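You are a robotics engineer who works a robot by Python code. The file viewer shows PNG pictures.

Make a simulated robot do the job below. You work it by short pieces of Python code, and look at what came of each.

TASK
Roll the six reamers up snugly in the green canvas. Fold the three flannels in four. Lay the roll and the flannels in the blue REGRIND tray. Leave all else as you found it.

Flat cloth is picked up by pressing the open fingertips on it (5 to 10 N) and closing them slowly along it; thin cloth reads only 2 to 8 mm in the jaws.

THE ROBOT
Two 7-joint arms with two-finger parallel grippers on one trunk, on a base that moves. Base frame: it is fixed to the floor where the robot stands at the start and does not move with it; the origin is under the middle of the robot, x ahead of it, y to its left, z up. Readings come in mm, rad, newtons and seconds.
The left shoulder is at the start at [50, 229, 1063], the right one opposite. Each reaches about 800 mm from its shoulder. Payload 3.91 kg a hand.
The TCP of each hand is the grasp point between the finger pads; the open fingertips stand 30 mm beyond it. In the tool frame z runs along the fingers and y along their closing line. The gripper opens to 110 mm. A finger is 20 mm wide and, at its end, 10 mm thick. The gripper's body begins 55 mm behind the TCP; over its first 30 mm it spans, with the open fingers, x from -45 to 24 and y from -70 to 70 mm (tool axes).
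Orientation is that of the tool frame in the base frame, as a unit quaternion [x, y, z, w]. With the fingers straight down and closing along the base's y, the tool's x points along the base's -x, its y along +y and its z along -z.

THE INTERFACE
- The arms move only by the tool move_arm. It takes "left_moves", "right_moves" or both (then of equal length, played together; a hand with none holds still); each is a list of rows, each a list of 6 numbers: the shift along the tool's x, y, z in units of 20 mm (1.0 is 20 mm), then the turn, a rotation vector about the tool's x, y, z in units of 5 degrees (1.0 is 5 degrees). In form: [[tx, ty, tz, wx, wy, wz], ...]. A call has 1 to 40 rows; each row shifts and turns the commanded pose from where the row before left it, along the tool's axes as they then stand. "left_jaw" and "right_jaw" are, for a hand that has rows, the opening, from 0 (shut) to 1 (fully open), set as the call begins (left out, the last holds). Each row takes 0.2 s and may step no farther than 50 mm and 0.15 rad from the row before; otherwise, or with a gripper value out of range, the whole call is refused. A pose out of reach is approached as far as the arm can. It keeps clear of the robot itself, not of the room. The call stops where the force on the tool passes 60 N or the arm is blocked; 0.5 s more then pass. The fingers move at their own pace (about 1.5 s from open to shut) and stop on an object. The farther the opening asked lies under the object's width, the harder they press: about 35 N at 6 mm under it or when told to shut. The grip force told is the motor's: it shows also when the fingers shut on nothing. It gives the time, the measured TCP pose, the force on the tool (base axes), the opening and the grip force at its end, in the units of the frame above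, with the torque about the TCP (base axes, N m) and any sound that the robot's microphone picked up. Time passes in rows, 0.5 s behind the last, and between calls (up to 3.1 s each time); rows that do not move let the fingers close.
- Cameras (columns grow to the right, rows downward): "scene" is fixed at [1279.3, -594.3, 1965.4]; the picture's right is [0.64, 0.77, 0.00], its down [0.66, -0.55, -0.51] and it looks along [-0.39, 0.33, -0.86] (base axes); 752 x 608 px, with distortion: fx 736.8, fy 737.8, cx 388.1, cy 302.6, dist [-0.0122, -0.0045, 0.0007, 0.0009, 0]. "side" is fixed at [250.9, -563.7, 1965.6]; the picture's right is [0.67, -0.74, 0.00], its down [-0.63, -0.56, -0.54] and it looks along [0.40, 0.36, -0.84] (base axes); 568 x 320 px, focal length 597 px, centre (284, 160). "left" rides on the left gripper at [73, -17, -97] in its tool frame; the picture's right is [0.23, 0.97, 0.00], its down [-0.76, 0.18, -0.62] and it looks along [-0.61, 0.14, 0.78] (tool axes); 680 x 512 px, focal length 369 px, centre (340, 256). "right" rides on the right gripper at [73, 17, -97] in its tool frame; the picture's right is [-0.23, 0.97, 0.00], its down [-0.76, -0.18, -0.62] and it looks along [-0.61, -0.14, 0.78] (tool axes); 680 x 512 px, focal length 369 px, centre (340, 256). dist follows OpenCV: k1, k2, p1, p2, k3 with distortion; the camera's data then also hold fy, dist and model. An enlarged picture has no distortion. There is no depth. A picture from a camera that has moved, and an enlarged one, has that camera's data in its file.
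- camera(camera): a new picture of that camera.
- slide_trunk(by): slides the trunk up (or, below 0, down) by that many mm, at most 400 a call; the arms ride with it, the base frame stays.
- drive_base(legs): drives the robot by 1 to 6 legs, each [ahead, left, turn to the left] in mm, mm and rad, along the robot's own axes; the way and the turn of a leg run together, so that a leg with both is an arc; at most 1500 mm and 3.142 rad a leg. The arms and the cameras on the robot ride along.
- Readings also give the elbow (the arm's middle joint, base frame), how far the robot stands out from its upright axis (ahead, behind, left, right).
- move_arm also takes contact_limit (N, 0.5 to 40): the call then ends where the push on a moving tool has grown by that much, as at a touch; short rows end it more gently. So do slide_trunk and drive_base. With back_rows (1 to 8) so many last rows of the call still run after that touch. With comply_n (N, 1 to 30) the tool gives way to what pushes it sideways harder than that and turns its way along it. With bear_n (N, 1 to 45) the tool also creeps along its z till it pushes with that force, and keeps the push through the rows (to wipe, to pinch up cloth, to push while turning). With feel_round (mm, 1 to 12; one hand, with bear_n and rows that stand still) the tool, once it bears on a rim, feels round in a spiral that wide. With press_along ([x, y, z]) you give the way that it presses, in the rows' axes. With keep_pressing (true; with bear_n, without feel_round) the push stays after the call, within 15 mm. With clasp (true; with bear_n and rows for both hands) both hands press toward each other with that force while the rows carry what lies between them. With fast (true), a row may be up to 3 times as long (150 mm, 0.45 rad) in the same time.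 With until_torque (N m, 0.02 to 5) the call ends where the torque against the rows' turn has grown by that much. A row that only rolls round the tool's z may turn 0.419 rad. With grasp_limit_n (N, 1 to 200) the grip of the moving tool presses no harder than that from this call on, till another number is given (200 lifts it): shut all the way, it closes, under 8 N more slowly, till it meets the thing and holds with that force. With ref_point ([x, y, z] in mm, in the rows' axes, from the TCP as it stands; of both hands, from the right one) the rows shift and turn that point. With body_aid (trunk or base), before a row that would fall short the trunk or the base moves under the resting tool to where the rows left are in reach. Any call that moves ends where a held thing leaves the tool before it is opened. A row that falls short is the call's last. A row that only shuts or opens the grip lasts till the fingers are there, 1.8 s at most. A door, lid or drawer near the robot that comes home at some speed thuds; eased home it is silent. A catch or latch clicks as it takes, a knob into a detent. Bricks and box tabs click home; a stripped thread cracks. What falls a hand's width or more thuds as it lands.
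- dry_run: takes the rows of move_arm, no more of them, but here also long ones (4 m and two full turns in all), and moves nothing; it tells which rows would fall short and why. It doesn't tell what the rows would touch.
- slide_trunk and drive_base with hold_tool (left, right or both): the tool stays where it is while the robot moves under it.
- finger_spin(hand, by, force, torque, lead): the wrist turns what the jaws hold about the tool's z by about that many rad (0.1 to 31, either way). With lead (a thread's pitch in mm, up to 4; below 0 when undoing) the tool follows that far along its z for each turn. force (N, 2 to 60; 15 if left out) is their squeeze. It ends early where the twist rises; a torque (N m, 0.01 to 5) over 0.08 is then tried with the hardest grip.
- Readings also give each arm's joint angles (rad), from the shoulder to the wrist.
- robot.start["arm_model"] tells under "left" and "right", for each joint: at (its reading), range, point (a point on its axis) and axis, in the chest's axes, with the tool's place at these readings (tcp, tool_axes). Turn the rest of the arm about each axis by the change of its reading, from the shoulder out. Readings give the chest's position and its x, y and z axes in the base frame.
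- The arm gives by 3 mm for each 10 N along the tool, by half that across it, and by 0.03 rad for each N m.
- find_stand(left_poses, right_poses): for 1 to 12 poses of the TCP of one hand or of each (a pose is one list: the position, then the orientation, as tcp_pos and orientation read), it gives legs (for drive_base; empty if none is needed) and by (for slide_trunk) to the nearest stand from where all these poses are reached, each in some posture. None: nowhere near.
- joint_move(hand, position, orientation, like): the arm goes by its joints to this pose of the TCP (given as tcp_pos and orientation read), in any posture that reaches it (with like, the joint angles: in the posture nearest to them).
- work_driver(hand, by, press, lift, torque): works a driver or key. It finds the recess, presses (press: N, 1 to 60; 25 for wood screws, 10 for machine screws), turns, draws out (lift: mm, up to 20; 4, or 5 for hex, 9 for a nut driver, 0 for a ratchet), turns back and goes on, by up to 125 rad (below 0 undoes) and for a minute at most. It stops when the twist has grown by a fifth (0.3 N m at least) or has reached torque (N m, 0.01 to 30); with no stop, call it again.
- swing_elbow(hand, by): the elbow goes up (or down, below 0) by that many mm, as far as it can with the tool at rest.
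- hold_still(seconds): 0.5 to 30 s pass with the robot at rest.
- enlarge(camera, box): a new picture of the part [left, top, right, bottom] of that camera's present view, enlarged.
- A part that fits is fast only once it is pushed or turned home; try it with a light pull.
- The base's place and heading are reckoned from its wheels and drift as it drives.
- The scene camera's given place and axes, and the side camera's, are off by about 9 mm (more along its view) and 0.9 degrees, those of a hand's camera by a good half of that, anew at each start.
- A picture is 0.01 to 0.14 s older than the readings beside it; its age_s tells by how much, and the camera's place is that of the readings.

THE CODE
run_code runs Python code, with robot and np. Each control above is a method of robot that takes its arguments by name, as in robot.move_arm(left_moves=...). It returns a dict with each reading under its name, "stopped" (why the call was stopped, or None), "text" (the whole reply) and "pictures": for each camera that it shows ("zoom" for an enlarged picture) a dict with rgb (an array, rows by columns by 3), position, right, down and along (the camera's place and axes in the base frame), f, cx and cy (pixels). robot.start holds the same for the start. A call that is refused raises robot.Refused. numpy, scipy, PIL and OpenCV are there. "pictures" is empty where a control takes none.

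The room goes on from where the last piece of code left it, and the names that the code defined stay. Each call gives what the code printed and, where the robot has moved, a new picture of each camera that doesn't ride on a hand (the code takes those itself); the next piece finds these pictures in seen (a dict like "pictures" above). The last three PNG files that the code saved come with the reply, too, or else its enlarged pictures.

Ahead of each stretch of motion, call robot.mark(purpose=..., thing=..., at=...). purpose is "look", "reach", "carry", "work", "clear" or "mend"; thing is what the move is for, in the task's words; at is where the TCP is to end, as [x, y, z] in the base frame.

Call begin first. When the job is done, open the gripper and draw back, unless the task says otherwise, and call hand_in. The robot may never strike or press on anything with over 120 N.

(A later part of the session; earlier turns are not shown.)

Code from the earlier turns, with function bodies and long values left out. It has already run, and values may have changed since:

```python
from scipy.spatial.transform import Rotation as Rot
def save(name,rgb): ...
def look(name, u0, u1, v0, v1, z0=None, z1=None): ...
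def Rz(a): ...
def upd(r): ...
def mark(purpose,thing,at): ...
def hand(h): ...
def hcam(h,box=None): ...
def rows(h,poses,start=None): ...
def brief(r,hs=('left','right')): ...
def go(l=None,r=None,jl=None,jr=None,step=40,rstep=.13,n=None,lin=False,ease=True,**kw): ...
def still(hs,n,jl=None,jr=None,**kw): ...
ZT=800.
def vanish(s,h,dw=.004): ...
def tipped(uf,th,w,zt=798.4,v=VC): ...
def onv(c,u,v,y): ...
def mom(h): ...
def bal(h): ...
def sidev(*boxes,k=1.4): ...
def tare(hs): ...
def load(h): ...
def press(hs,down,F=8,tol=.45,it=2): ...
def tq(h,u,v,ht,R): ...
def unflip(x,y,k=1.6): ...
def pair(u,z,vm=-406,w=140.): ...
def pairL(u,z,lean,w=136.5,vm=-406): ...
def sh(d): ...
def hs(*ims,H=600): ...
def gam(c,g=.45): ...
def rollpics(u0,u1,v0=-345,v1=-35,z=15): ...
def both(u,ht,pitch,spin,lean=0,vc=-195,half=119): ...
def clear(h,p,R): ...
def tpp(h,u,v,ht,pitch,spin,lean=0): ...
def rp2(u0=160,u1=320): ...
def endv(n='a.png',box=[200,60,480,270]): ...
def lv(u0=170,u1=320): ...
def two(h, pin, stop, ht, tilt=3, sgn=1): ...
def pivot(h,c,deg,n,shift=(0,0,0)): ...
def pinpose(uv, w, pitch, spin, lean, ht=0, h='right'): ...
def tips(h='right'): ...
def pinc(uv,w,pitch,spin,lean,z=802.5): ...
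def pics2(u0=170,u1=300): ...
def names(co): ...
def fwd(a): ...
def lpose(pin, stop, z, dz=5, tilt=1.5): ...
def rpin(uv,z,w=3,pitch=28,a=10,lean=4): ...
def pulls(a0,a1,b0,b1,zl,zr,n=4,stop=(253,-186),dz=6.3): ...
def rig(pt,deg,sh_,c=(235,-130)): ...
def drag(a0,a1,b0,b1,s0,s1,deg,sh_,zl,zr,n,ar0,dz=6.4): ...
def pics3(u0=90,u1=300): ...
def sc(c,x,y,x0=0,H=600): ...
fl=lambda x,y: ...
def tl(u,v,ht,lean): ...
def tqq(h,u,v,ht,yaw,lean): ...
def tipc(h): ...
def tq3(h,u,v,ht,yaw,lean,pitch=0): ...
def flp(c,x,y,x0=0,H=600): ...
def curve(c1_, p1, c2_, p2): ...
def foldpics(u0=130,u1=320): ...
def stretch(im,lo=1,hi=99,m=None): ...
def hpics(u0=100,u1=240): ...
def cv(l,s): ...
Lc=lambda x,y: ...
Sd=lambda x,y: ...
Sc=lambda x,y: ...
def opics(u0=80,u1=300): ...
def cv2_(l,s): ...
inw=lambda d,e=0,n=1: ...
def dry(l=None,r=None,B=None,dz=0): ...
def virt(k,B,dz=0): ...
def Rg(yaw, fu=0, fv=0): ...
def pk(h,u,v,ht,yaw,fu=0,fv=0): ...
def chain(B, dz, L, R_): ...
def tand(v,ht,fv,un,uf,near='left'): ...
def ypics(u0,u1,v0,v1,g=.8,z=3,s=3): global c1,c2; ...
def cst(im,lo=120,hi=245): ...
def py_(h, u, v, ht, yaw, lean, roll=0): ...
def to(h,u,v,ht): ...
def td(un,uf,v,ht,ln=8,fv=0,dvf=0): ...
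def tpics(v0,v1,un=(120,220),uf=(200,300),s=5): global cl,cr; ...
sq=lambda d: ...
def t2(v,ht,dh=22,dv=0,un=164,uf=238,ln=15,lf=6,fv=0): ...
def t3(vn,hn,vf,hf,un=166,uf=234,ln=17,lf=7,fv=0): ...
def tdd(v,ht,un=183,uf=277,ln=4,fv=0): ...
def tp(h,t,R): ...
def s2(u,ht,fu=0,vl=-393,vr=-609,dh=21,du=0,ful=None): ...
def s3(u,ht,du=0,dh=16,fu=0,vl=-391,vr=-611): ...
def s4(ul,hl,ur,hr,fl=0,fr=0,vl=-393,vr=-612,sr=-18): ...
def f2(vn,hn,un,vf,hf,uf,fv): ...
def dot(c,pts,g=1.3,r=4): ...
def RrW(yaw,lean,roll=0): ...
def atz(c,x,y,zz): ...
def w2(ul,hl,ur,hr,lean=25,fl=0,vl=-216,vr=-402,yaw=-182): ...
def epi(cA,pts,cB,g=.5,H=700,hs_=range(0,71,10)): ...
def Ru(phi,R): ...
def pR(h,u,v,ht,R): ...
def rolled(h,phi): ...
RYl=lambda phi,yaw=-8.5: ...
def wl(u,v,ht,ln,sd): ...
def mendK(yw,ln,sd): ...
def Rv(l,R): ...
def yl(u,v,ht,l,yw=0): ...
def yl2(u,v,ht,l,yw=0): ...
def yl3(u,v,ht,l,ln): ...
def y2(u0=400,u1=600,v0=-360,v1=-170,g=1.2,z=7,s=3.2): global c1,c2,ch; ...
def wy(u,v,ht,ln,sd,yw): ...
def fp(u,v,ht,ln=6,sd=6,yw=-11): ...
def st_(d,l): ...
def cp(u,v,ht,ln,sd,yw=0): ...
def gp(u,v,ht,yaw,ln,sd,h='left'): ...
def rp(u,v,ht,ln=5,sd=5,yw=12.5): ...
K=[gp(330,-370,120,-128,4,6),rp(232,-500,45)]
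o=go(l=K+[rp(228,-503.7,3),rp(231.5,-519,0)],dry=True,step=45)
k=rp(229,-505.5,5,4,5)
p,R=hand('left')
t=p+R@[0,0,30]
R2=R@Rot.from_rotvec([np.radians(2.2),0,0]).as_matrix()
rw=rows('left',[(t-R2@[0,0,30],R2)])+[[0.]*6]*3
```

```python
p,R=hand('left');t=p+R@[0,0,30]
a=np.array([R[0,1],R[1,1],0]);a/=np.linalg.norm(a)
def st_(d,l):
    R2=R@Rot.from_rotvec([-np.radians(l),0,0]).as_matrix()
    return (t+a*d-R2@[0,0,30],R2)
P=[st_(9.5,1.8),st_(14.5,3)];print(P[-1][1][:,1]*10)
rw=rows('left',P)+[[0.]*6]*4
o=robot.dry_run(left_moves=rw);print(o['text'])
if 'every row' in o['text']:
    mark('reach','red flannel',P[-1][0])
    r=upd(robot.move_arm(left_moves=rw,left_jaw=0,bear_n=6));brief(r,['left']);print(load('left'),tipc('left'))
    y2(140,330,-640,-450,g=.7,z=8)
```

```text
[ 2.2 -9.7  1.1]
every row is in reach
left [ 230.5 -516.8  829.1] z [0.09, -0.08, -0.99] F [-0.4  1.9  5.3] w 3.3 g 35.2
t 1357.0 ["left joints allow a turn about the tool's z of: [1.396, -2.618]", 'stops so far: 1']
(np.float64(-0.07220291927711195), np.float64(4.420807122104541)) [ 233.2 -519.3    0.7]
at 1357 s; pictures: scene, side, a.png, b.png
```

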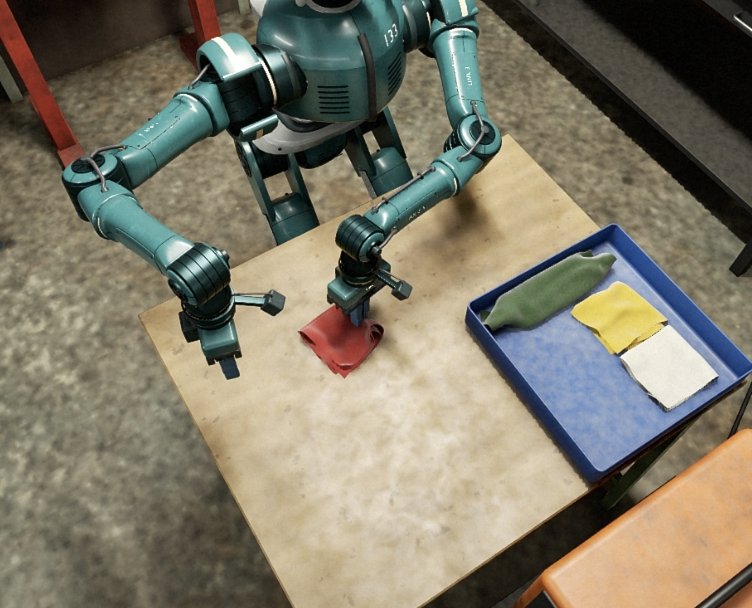

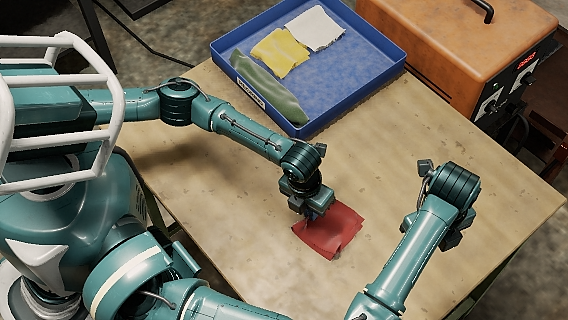

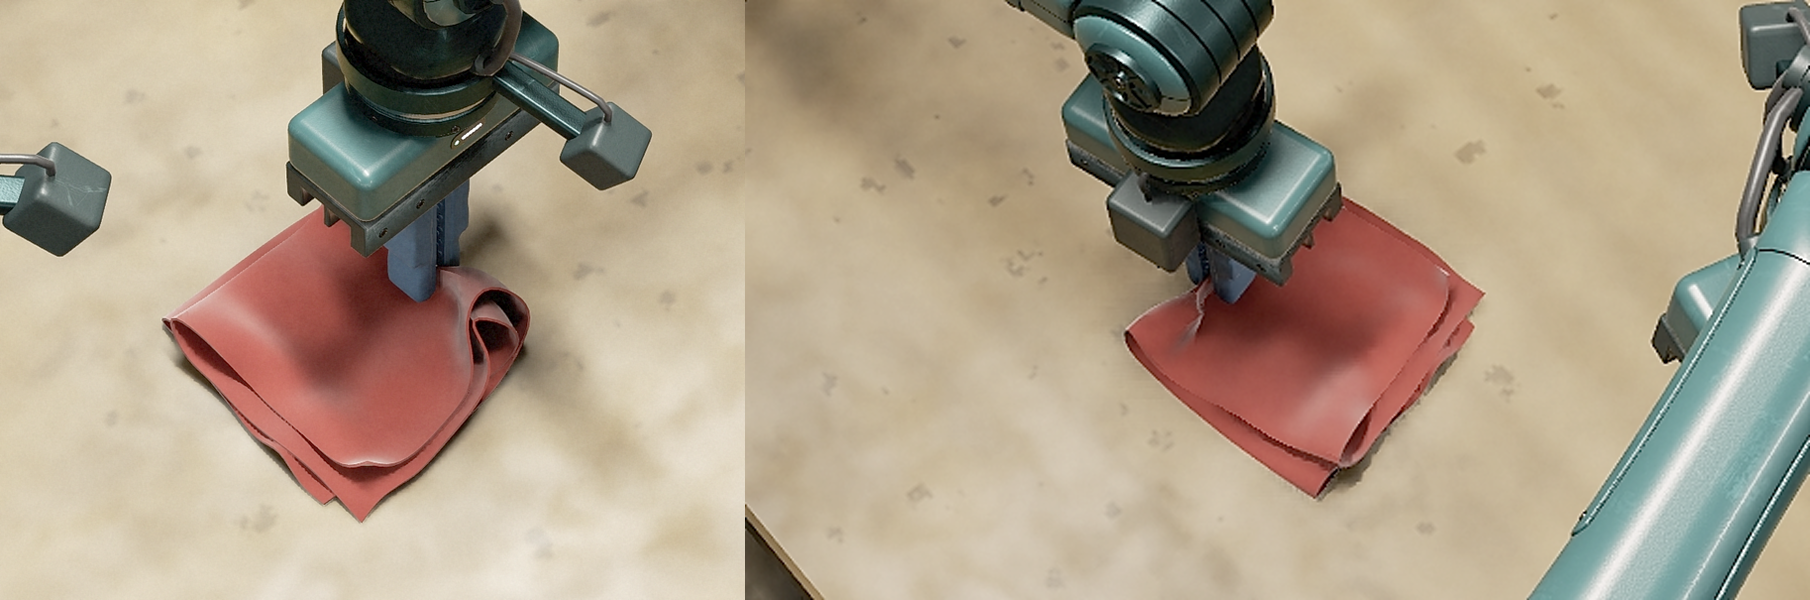

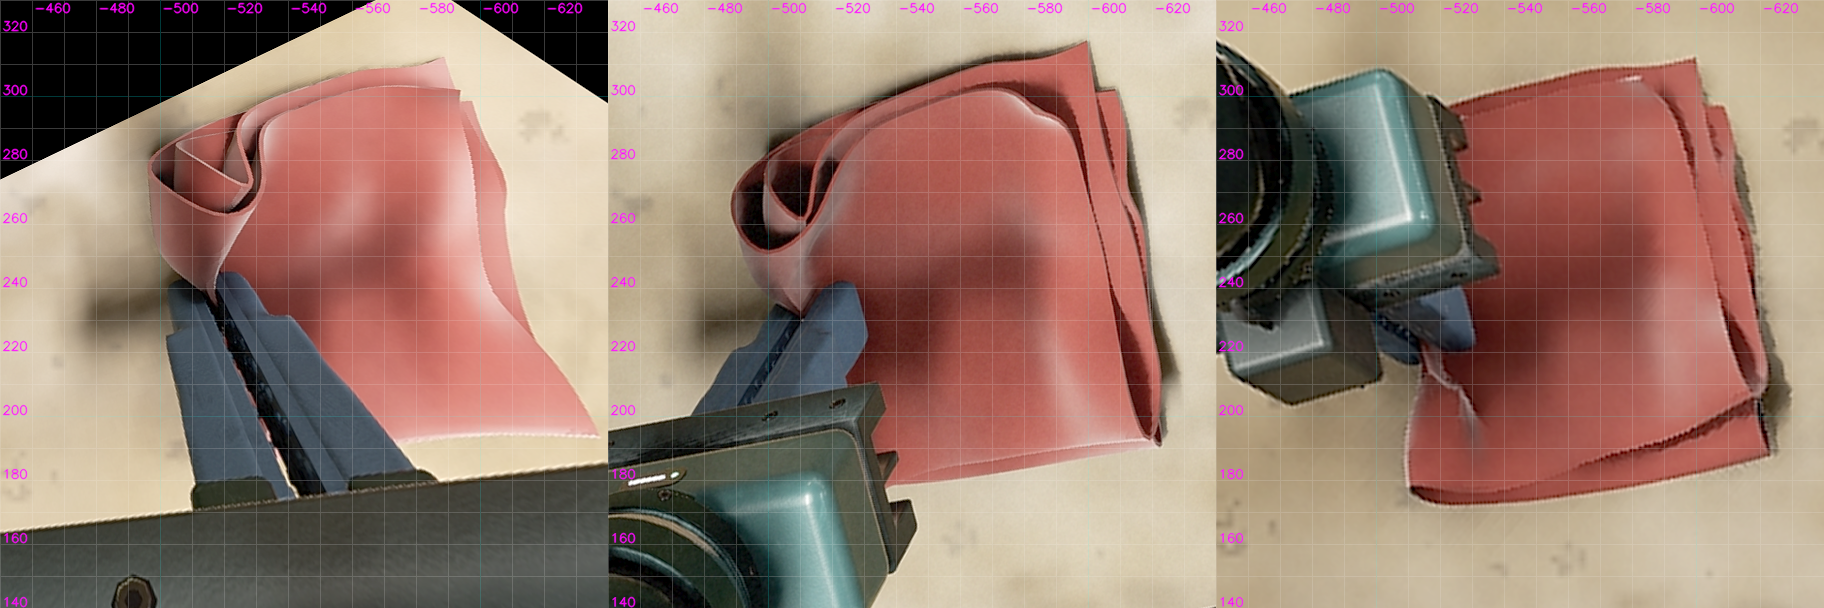

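```python
K=[rp(236,-524,40,4,4),rp(243,-530,100,4,2),rp(270,-500,170,5,3,9),gp(390,-390,188,-177,10,5),gp(470,-316,182,-179,15,6),gp(471,-312,138,-180,15,5)]
L2=[gp(471,-312,112,-180,15,5),gp(472,-285,80,-180,13,7),gp(473,-255,46,-180,10,13),gp(474,-230,22,-179,8,20),gp(474,-218,12,-179,7,23)]
o=go(l=K+L2,dry=True,step=35)
if 'every row' in o['text']:
    mark('carry','red flannel',L2[-1][0])
    r=go(l=K,step=[18,25,35,40,35,20],post=1);print(tipc('left'))
    ch=hcam('left');c1=look('scene',400,550,-370,-250,ZT,ZT+170);c2=look('side',400,550,-370,-250,ZT,ZT+170)
    save('a.png',hs(gam(c1,.7),gam(c2,.7)));save('b.png',hs(gam(ch,.8),H=700))
```

```text
22 rows: left hand would fall short: row 3, 4 (row 3: joint 2 at its end (1 is at the shoulder); short by 4.0 mm and 0.0 rad; another posture of the arm reaches the last pose; with body_aid the robot looks for a place from which the rows are in reach)
at 1357 s; pictures: scene, side
```

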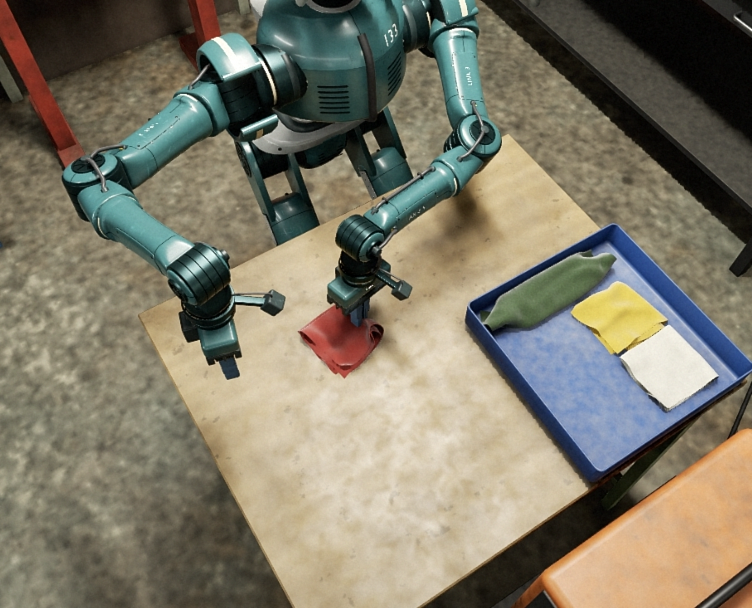

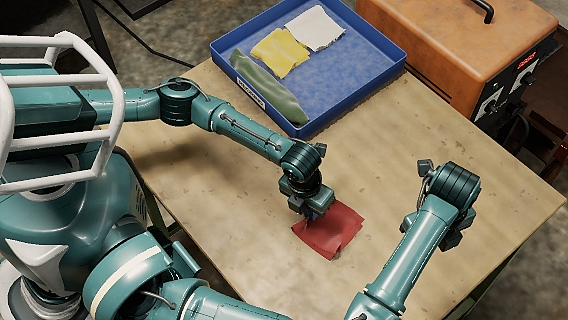

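```python
K=[rp(234,-519,40,4,6),rp(238,-512,100,4,5),rp(275,-480,168,5,4,9),gp(390,-390,188,-177,10,5),gp(470,-316,182,-179,15,6),gp(471,-312,138,-180,15,5)]
o=go(l=K+L2,dry=True,step=35)
if 'every row' in o['text']:
    mark('carry','red flannel',L2[-1][0])
    r=go(l=K,step=[18,25,35,40,35,20],post=1);print(tipc('left'))
    ch=hcam('left');c1=look('scene',400,550,-370,-250,ZT,ZT+170);c2=look('side',400,550,-370,-250,ZT,ZT+170)
    save('a.png',hs(gam(c1,.7),gam(c2,.7)));save('b.png',hs(gam(ch,.8),H=700))
```

```text
22 rows: every row is in reach
left [ 463.2 -310.6  965.4] z [0.26, -0.08, -0.96] F [-0.2  0.4  0.6] w 3.3 g 34.4
t 1361.6 ["left joints allow a turn about the tool's z of: [0.349, -5.585]", 'stops so far: 1']
[ 470.8 -313.1  137.9]
at 1362 s; pictures: scene, side, a.png, b.png
```

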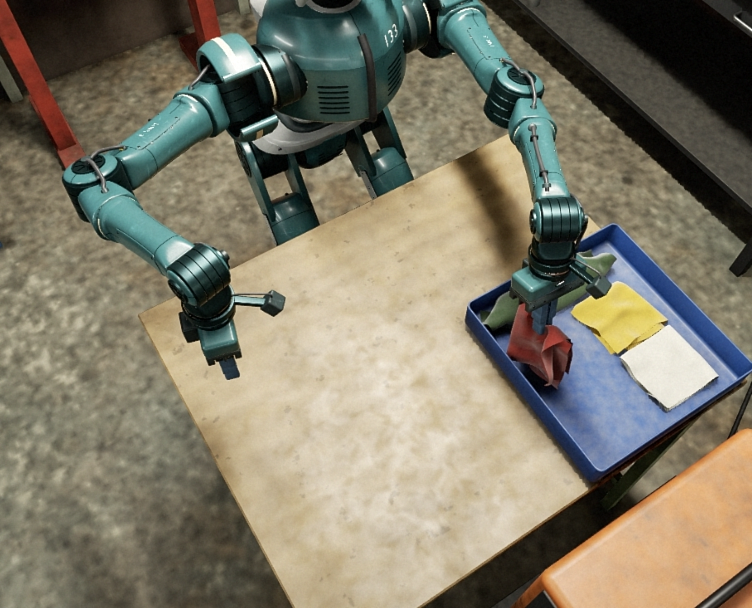

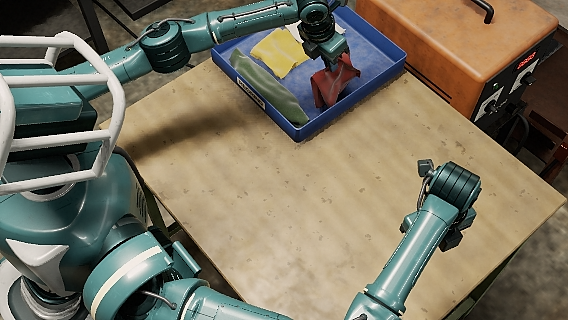

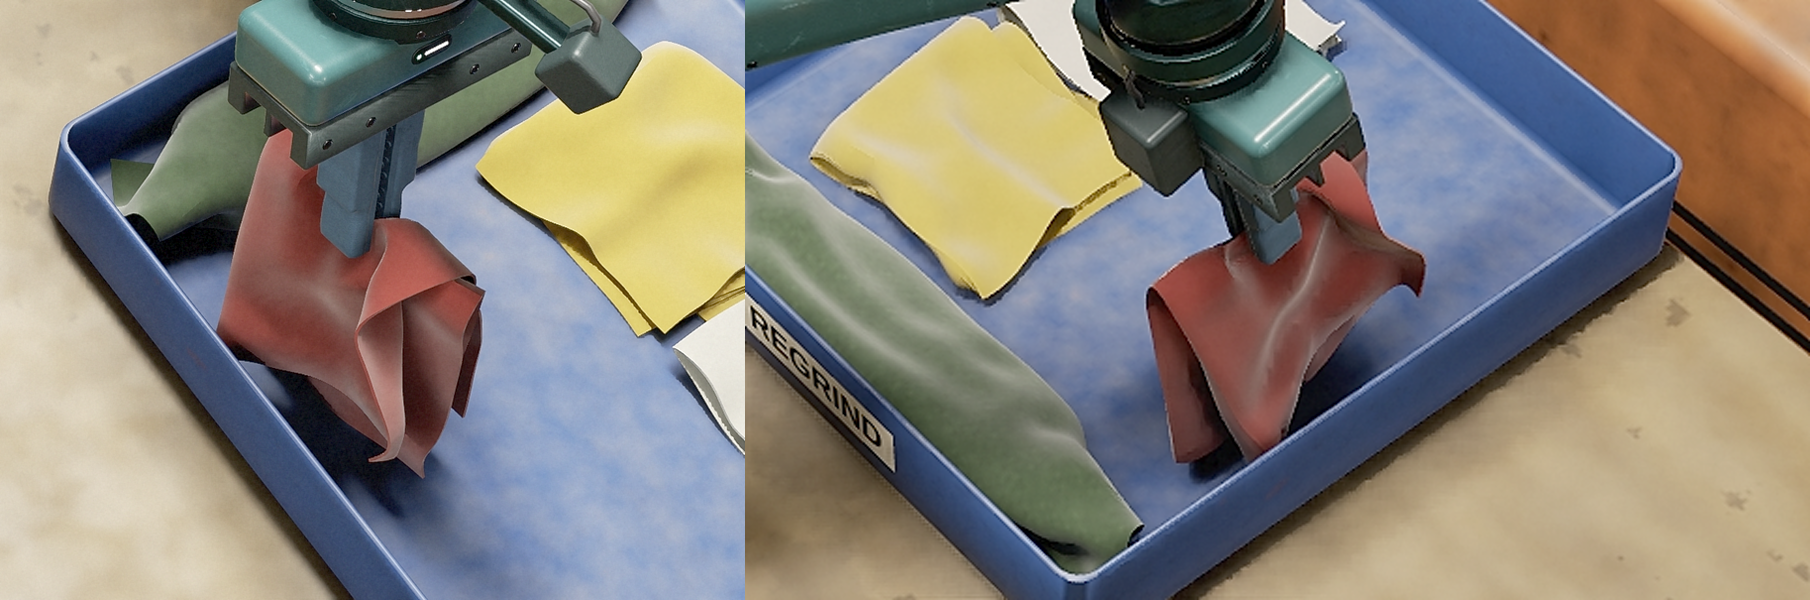

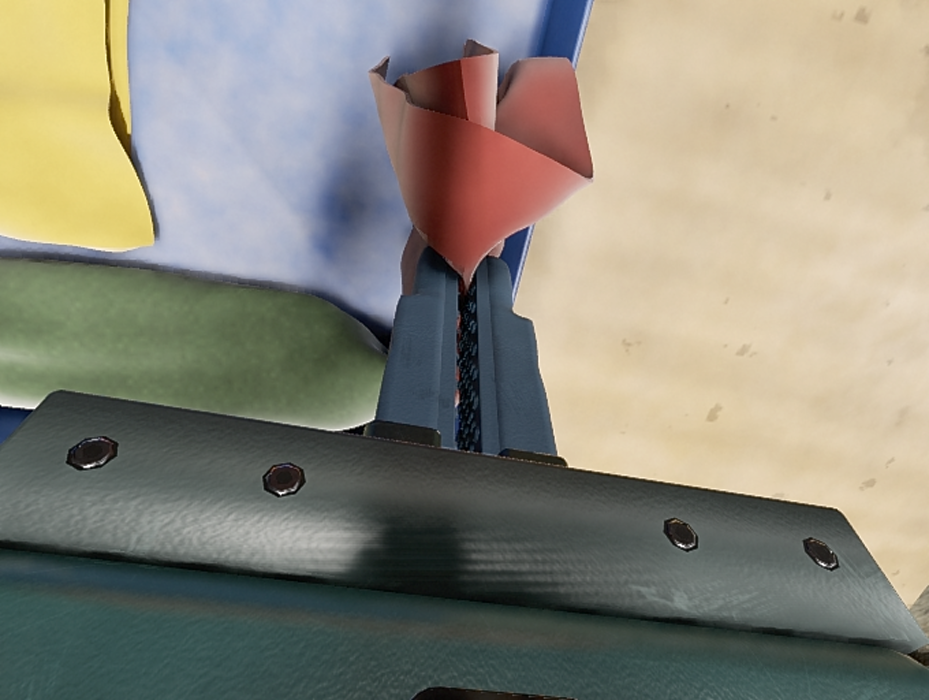

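```python
La=[gp(471,-311,112,-180,15,5),gp(472,-284,84,-180,13,7),gp(473,-258,58,-180,11,12)]
mark('carry','red flannel',L2[-1][0])
r=go(l=La,step=16);print(tipc('left'))
y2(390,580,-365,-175,g=.7,z=8)
```

```text
left [ 467.7 -251.2  889.2] z [0.18, -0.21, -0.96] F [-0.   0.1  0.8] w 3.3 g 34.6
t 1364.5 ["left joints allow a turn about the tool's z of: [0.175, -5.76]", 'stops so far: 1']
[ 473.2 -257.6   61.8]
at 1364 s; pictures: scene, side, a.png, b.png
```

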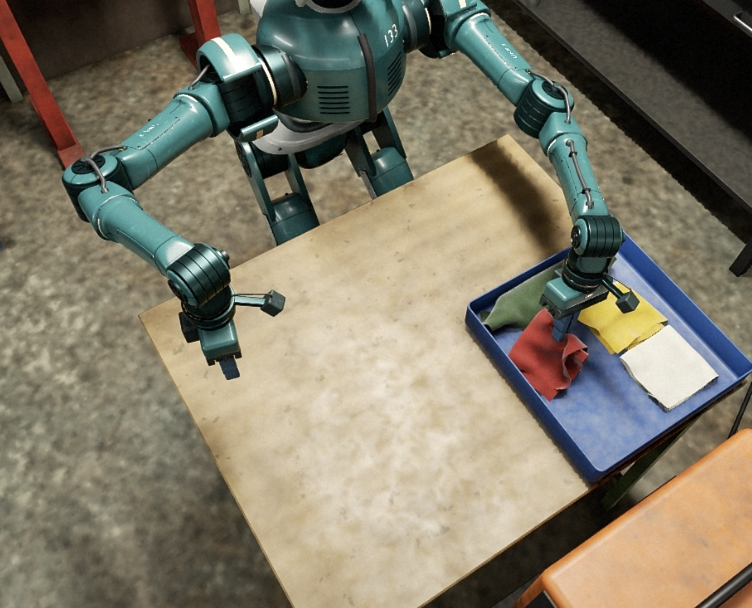

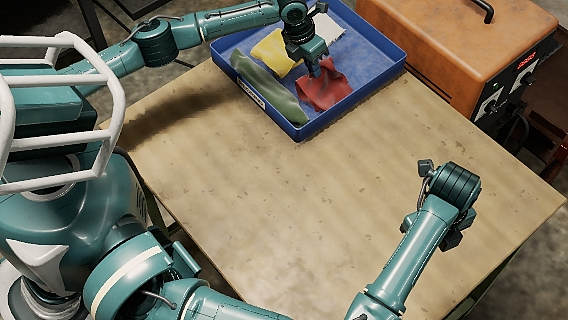

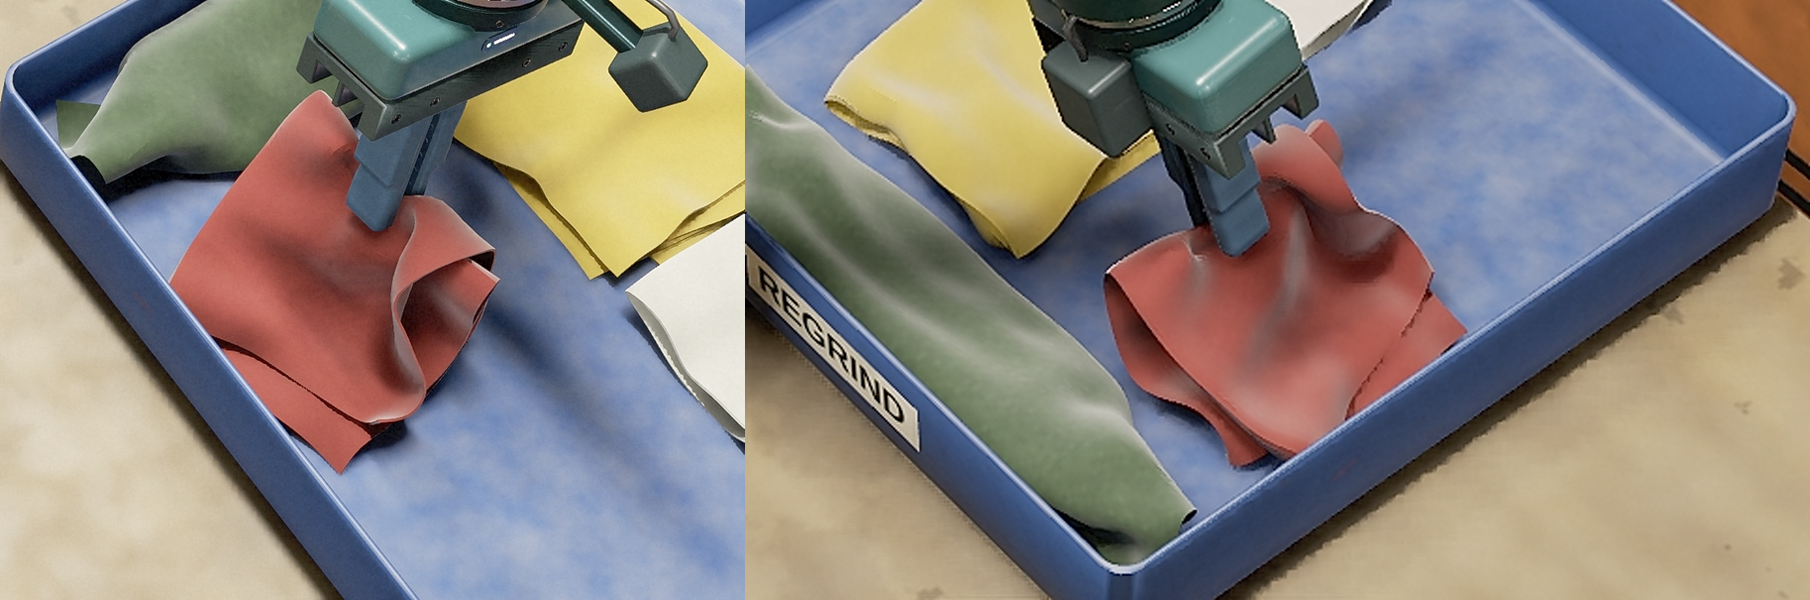

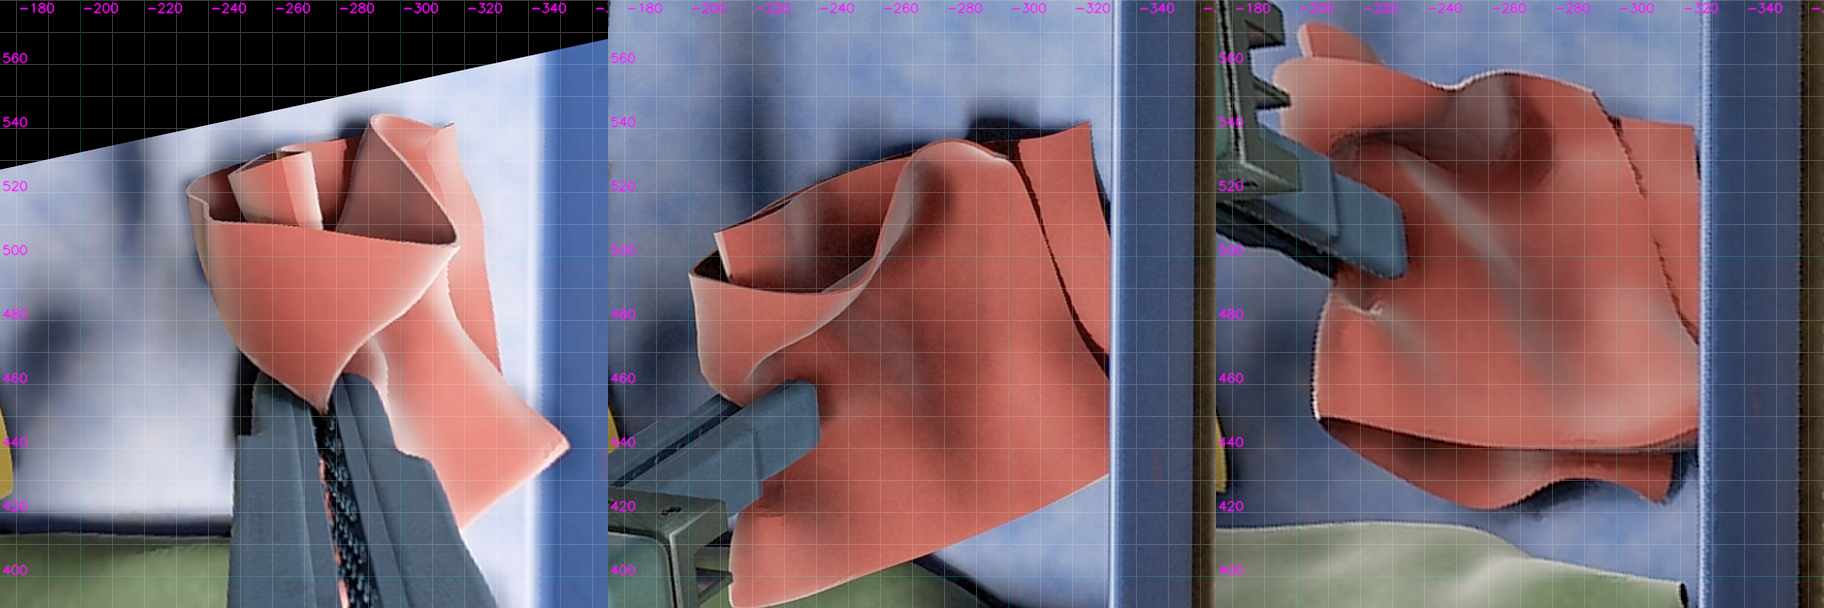

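```python
Lb=[gp(474,-234,32,-179,8,19),gp(474,-218,12,-179,7,24)]
o=go(l=Lb,dry=True,step=14)
if 'every row' in o['text']:
    r=go(l=Lb,step=14);print(tipc('left'))
    y2(390,580,-365,-165,g=.7,z=8)
```

```text
6 rows: every row is in reach
left [ 470.7 -206.2  841.4] z [0.11, -0.41, -0.91] F [-0.   0.2  1. ] w 3.3 g 34.9
t 1366.1 ["left joints allow a turn about the tool's z of: [0.0, -5.934]", 'stops so far: 1']
[ 474.1 -218.4   15.6]
at 1366 s; pictures: scene, side, a.png, b.png
```

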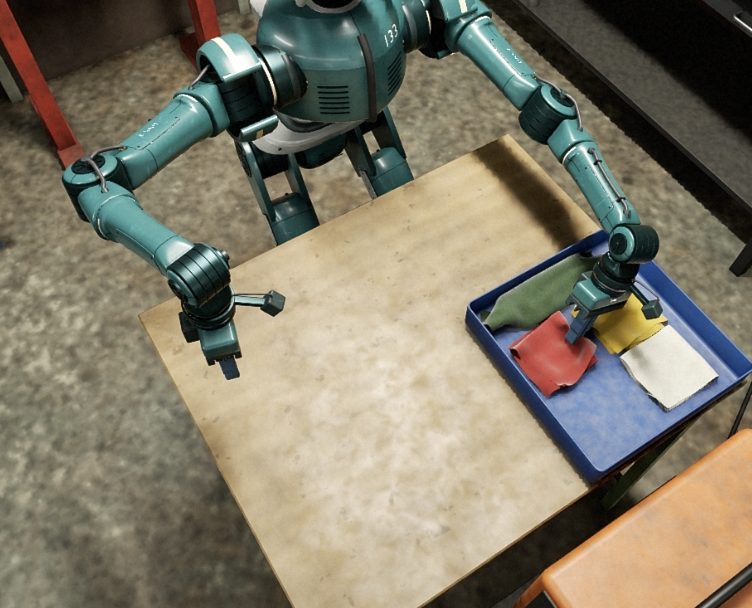

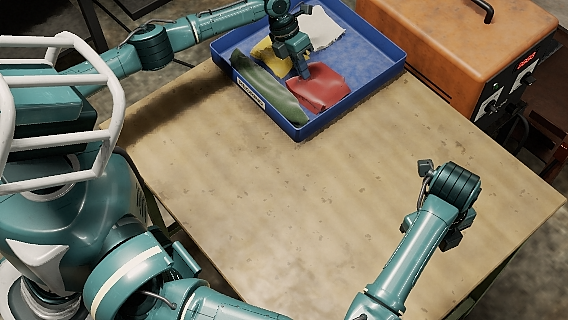

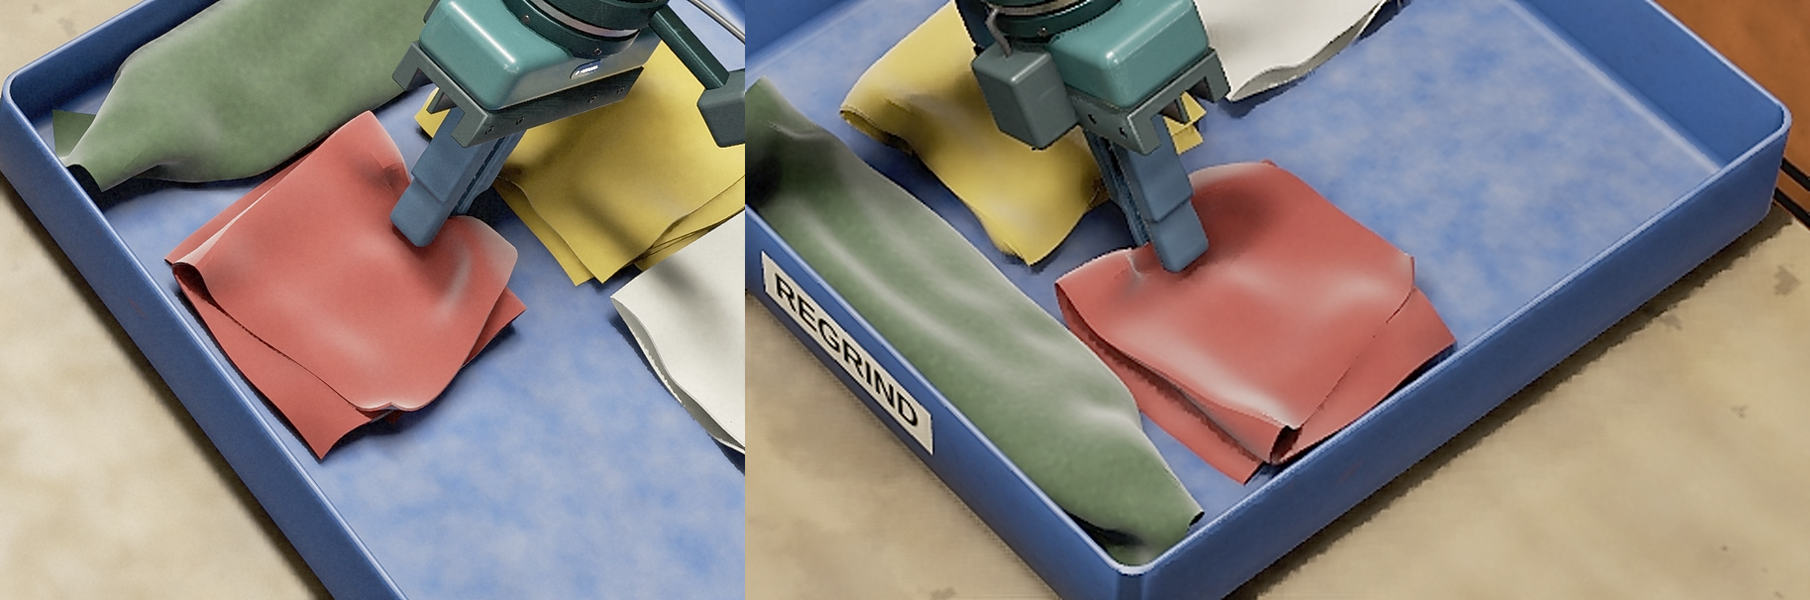

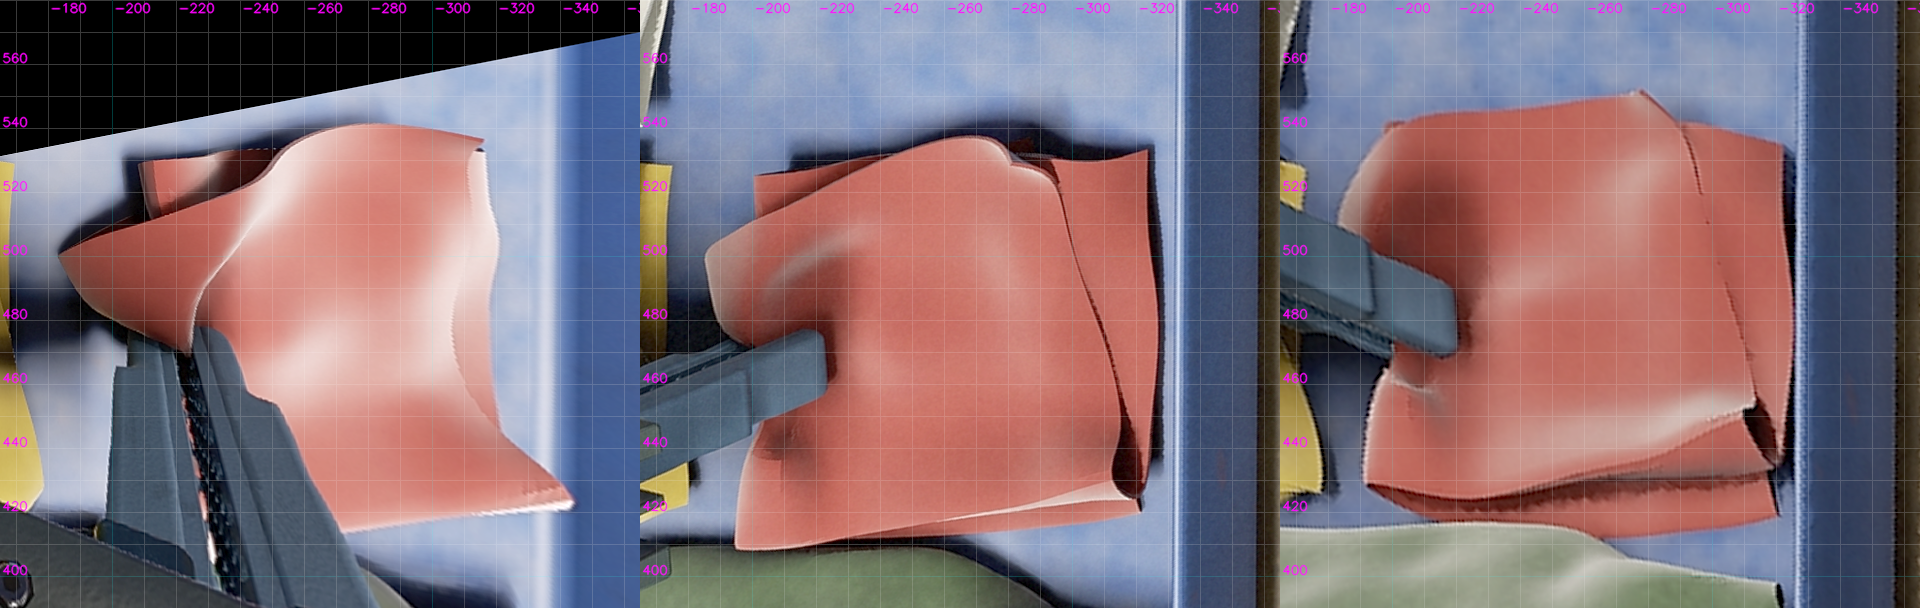

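```python
K=[gp(474,-216,16,-179,7,24),gp(470,-204,50,-178,8,20),gp(440,-190,115,-174,8,10)]
o=go(l=K,dry=True,step=20)
if 'every row' in o['text']:
    mark('clear','red flannel',K[-1][0])
    r=go(l=K,step=[10,16,25],jl=28,pre=2);print(tipc('left'))
    y2(390,580,-365,-165,g=.7,z=8)
    z1=look('scene',405,555,-340,-185,ZT,ZT+25);z2=look('side',405,555,-340,-185,ZT,ZT+25);save('c.png',hs(gam(z1,.6),gam(z2,.6),H=640))
```

```text
7 rows: every row is in reach
left [ 436.3 -183.5  945.3] z [0.14, -0.18, -0.97] F [0.2 0.3 0.6] w 28.2 g 0.0
t 1368.9 ["left joints allow a turn about the tool's z of: [0.524, -5.585]", 'stops so far: 1']
[ 440.5 -188.8  117.5]
at 1369 s; pictures: scene, side, a.png, b.png, c.png
```

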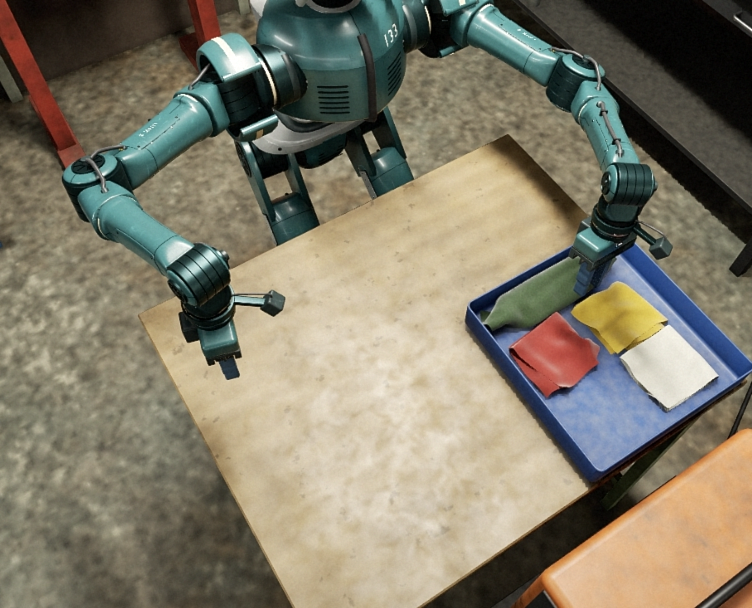

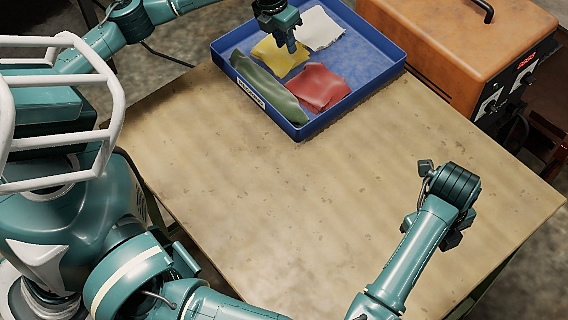

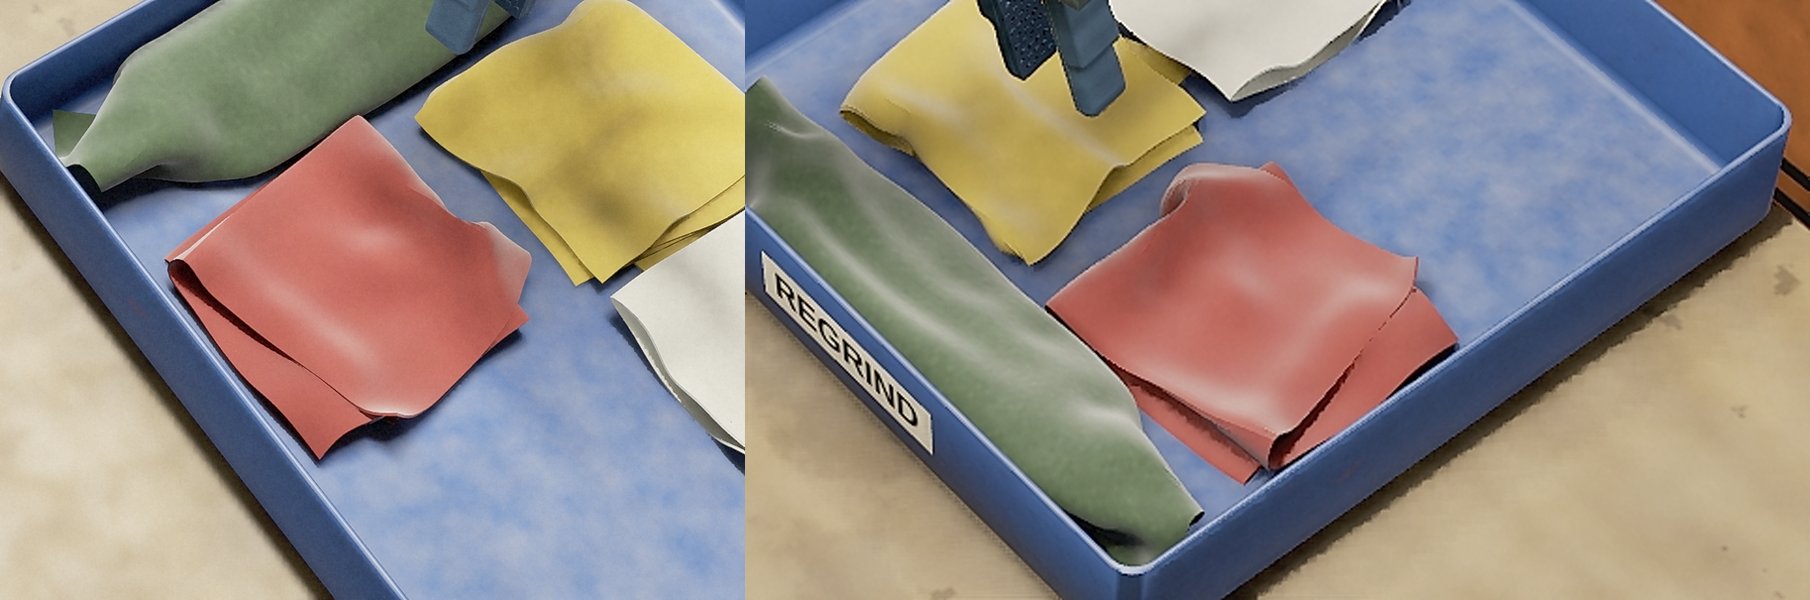

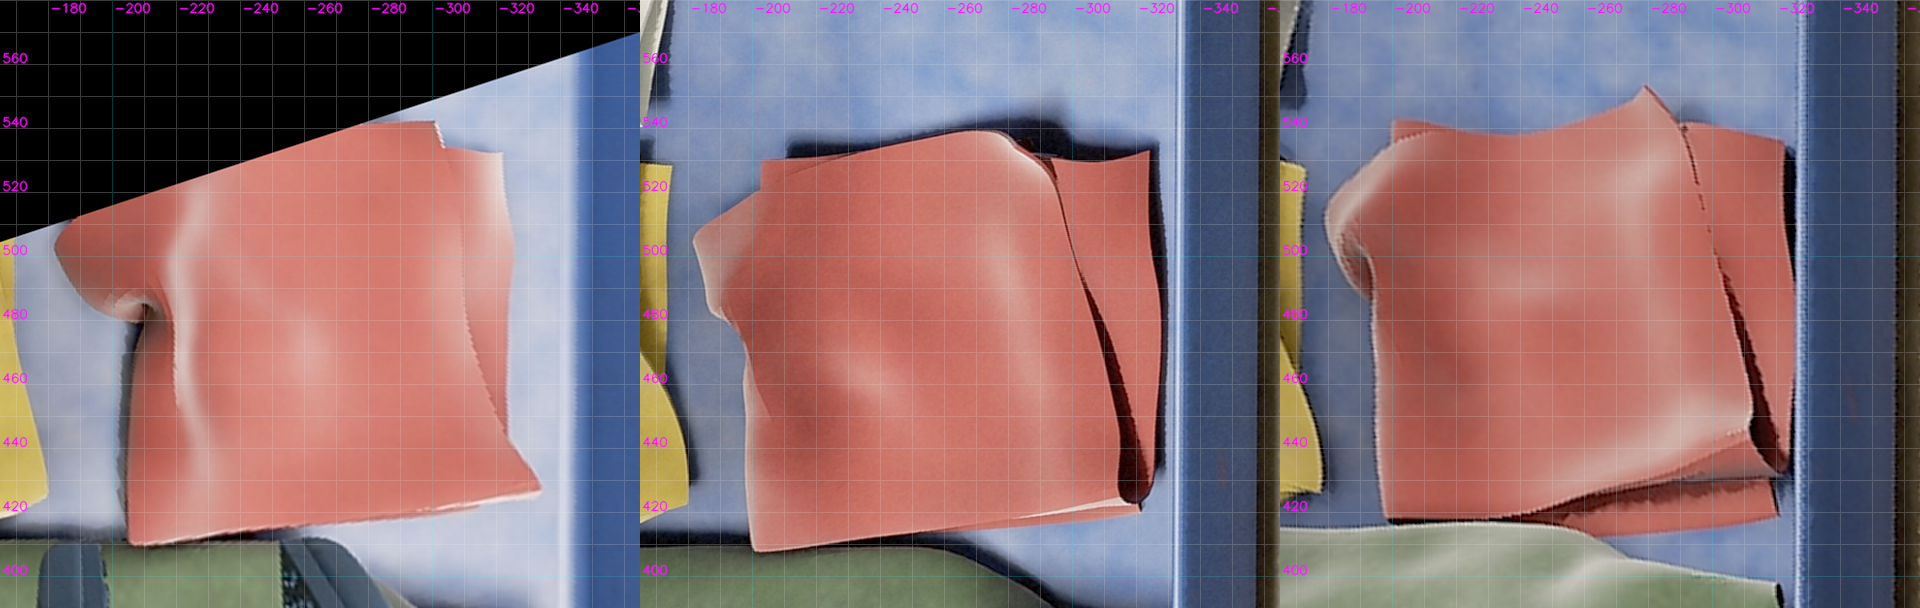

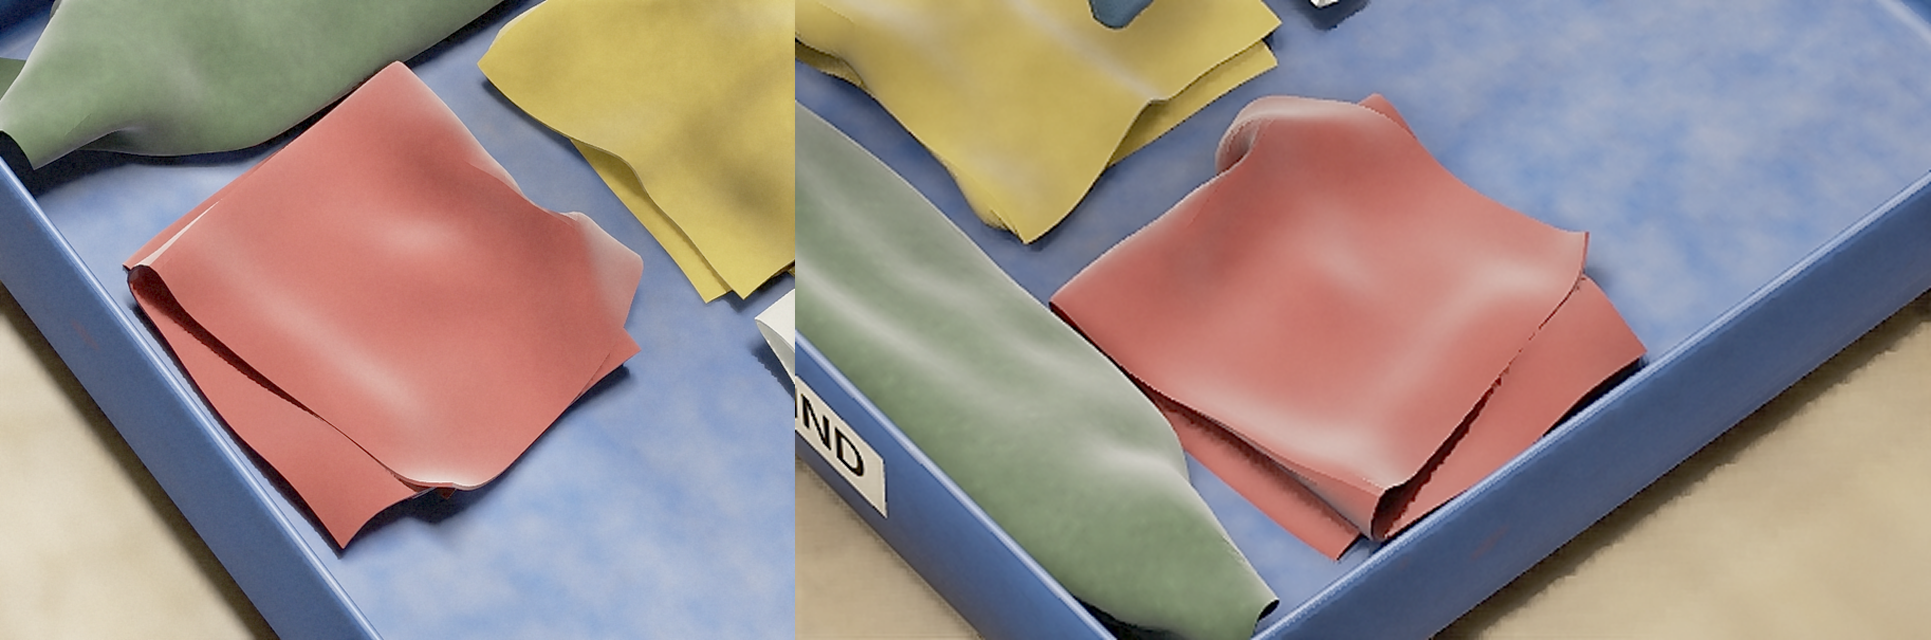

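```python
z1=look('scene',505,555,-335,-255,ZT,ZT+22);z2=look('scene',480,545,-260,-175,ZT,ZT+22)
save('a.png',hs(gam(z1,.5),gam(z2,.5),H=760))
z3=hcam('left');save('b.png',hs(gam(z3,.7),H=900))
z4=look('side',480,545,-240,-170,ZT,ZT+25);save('c.png',hs(gam(z4,.6),H=700))
```

```text
at 1369 s; pictures: a.png, b.png, c.png
```

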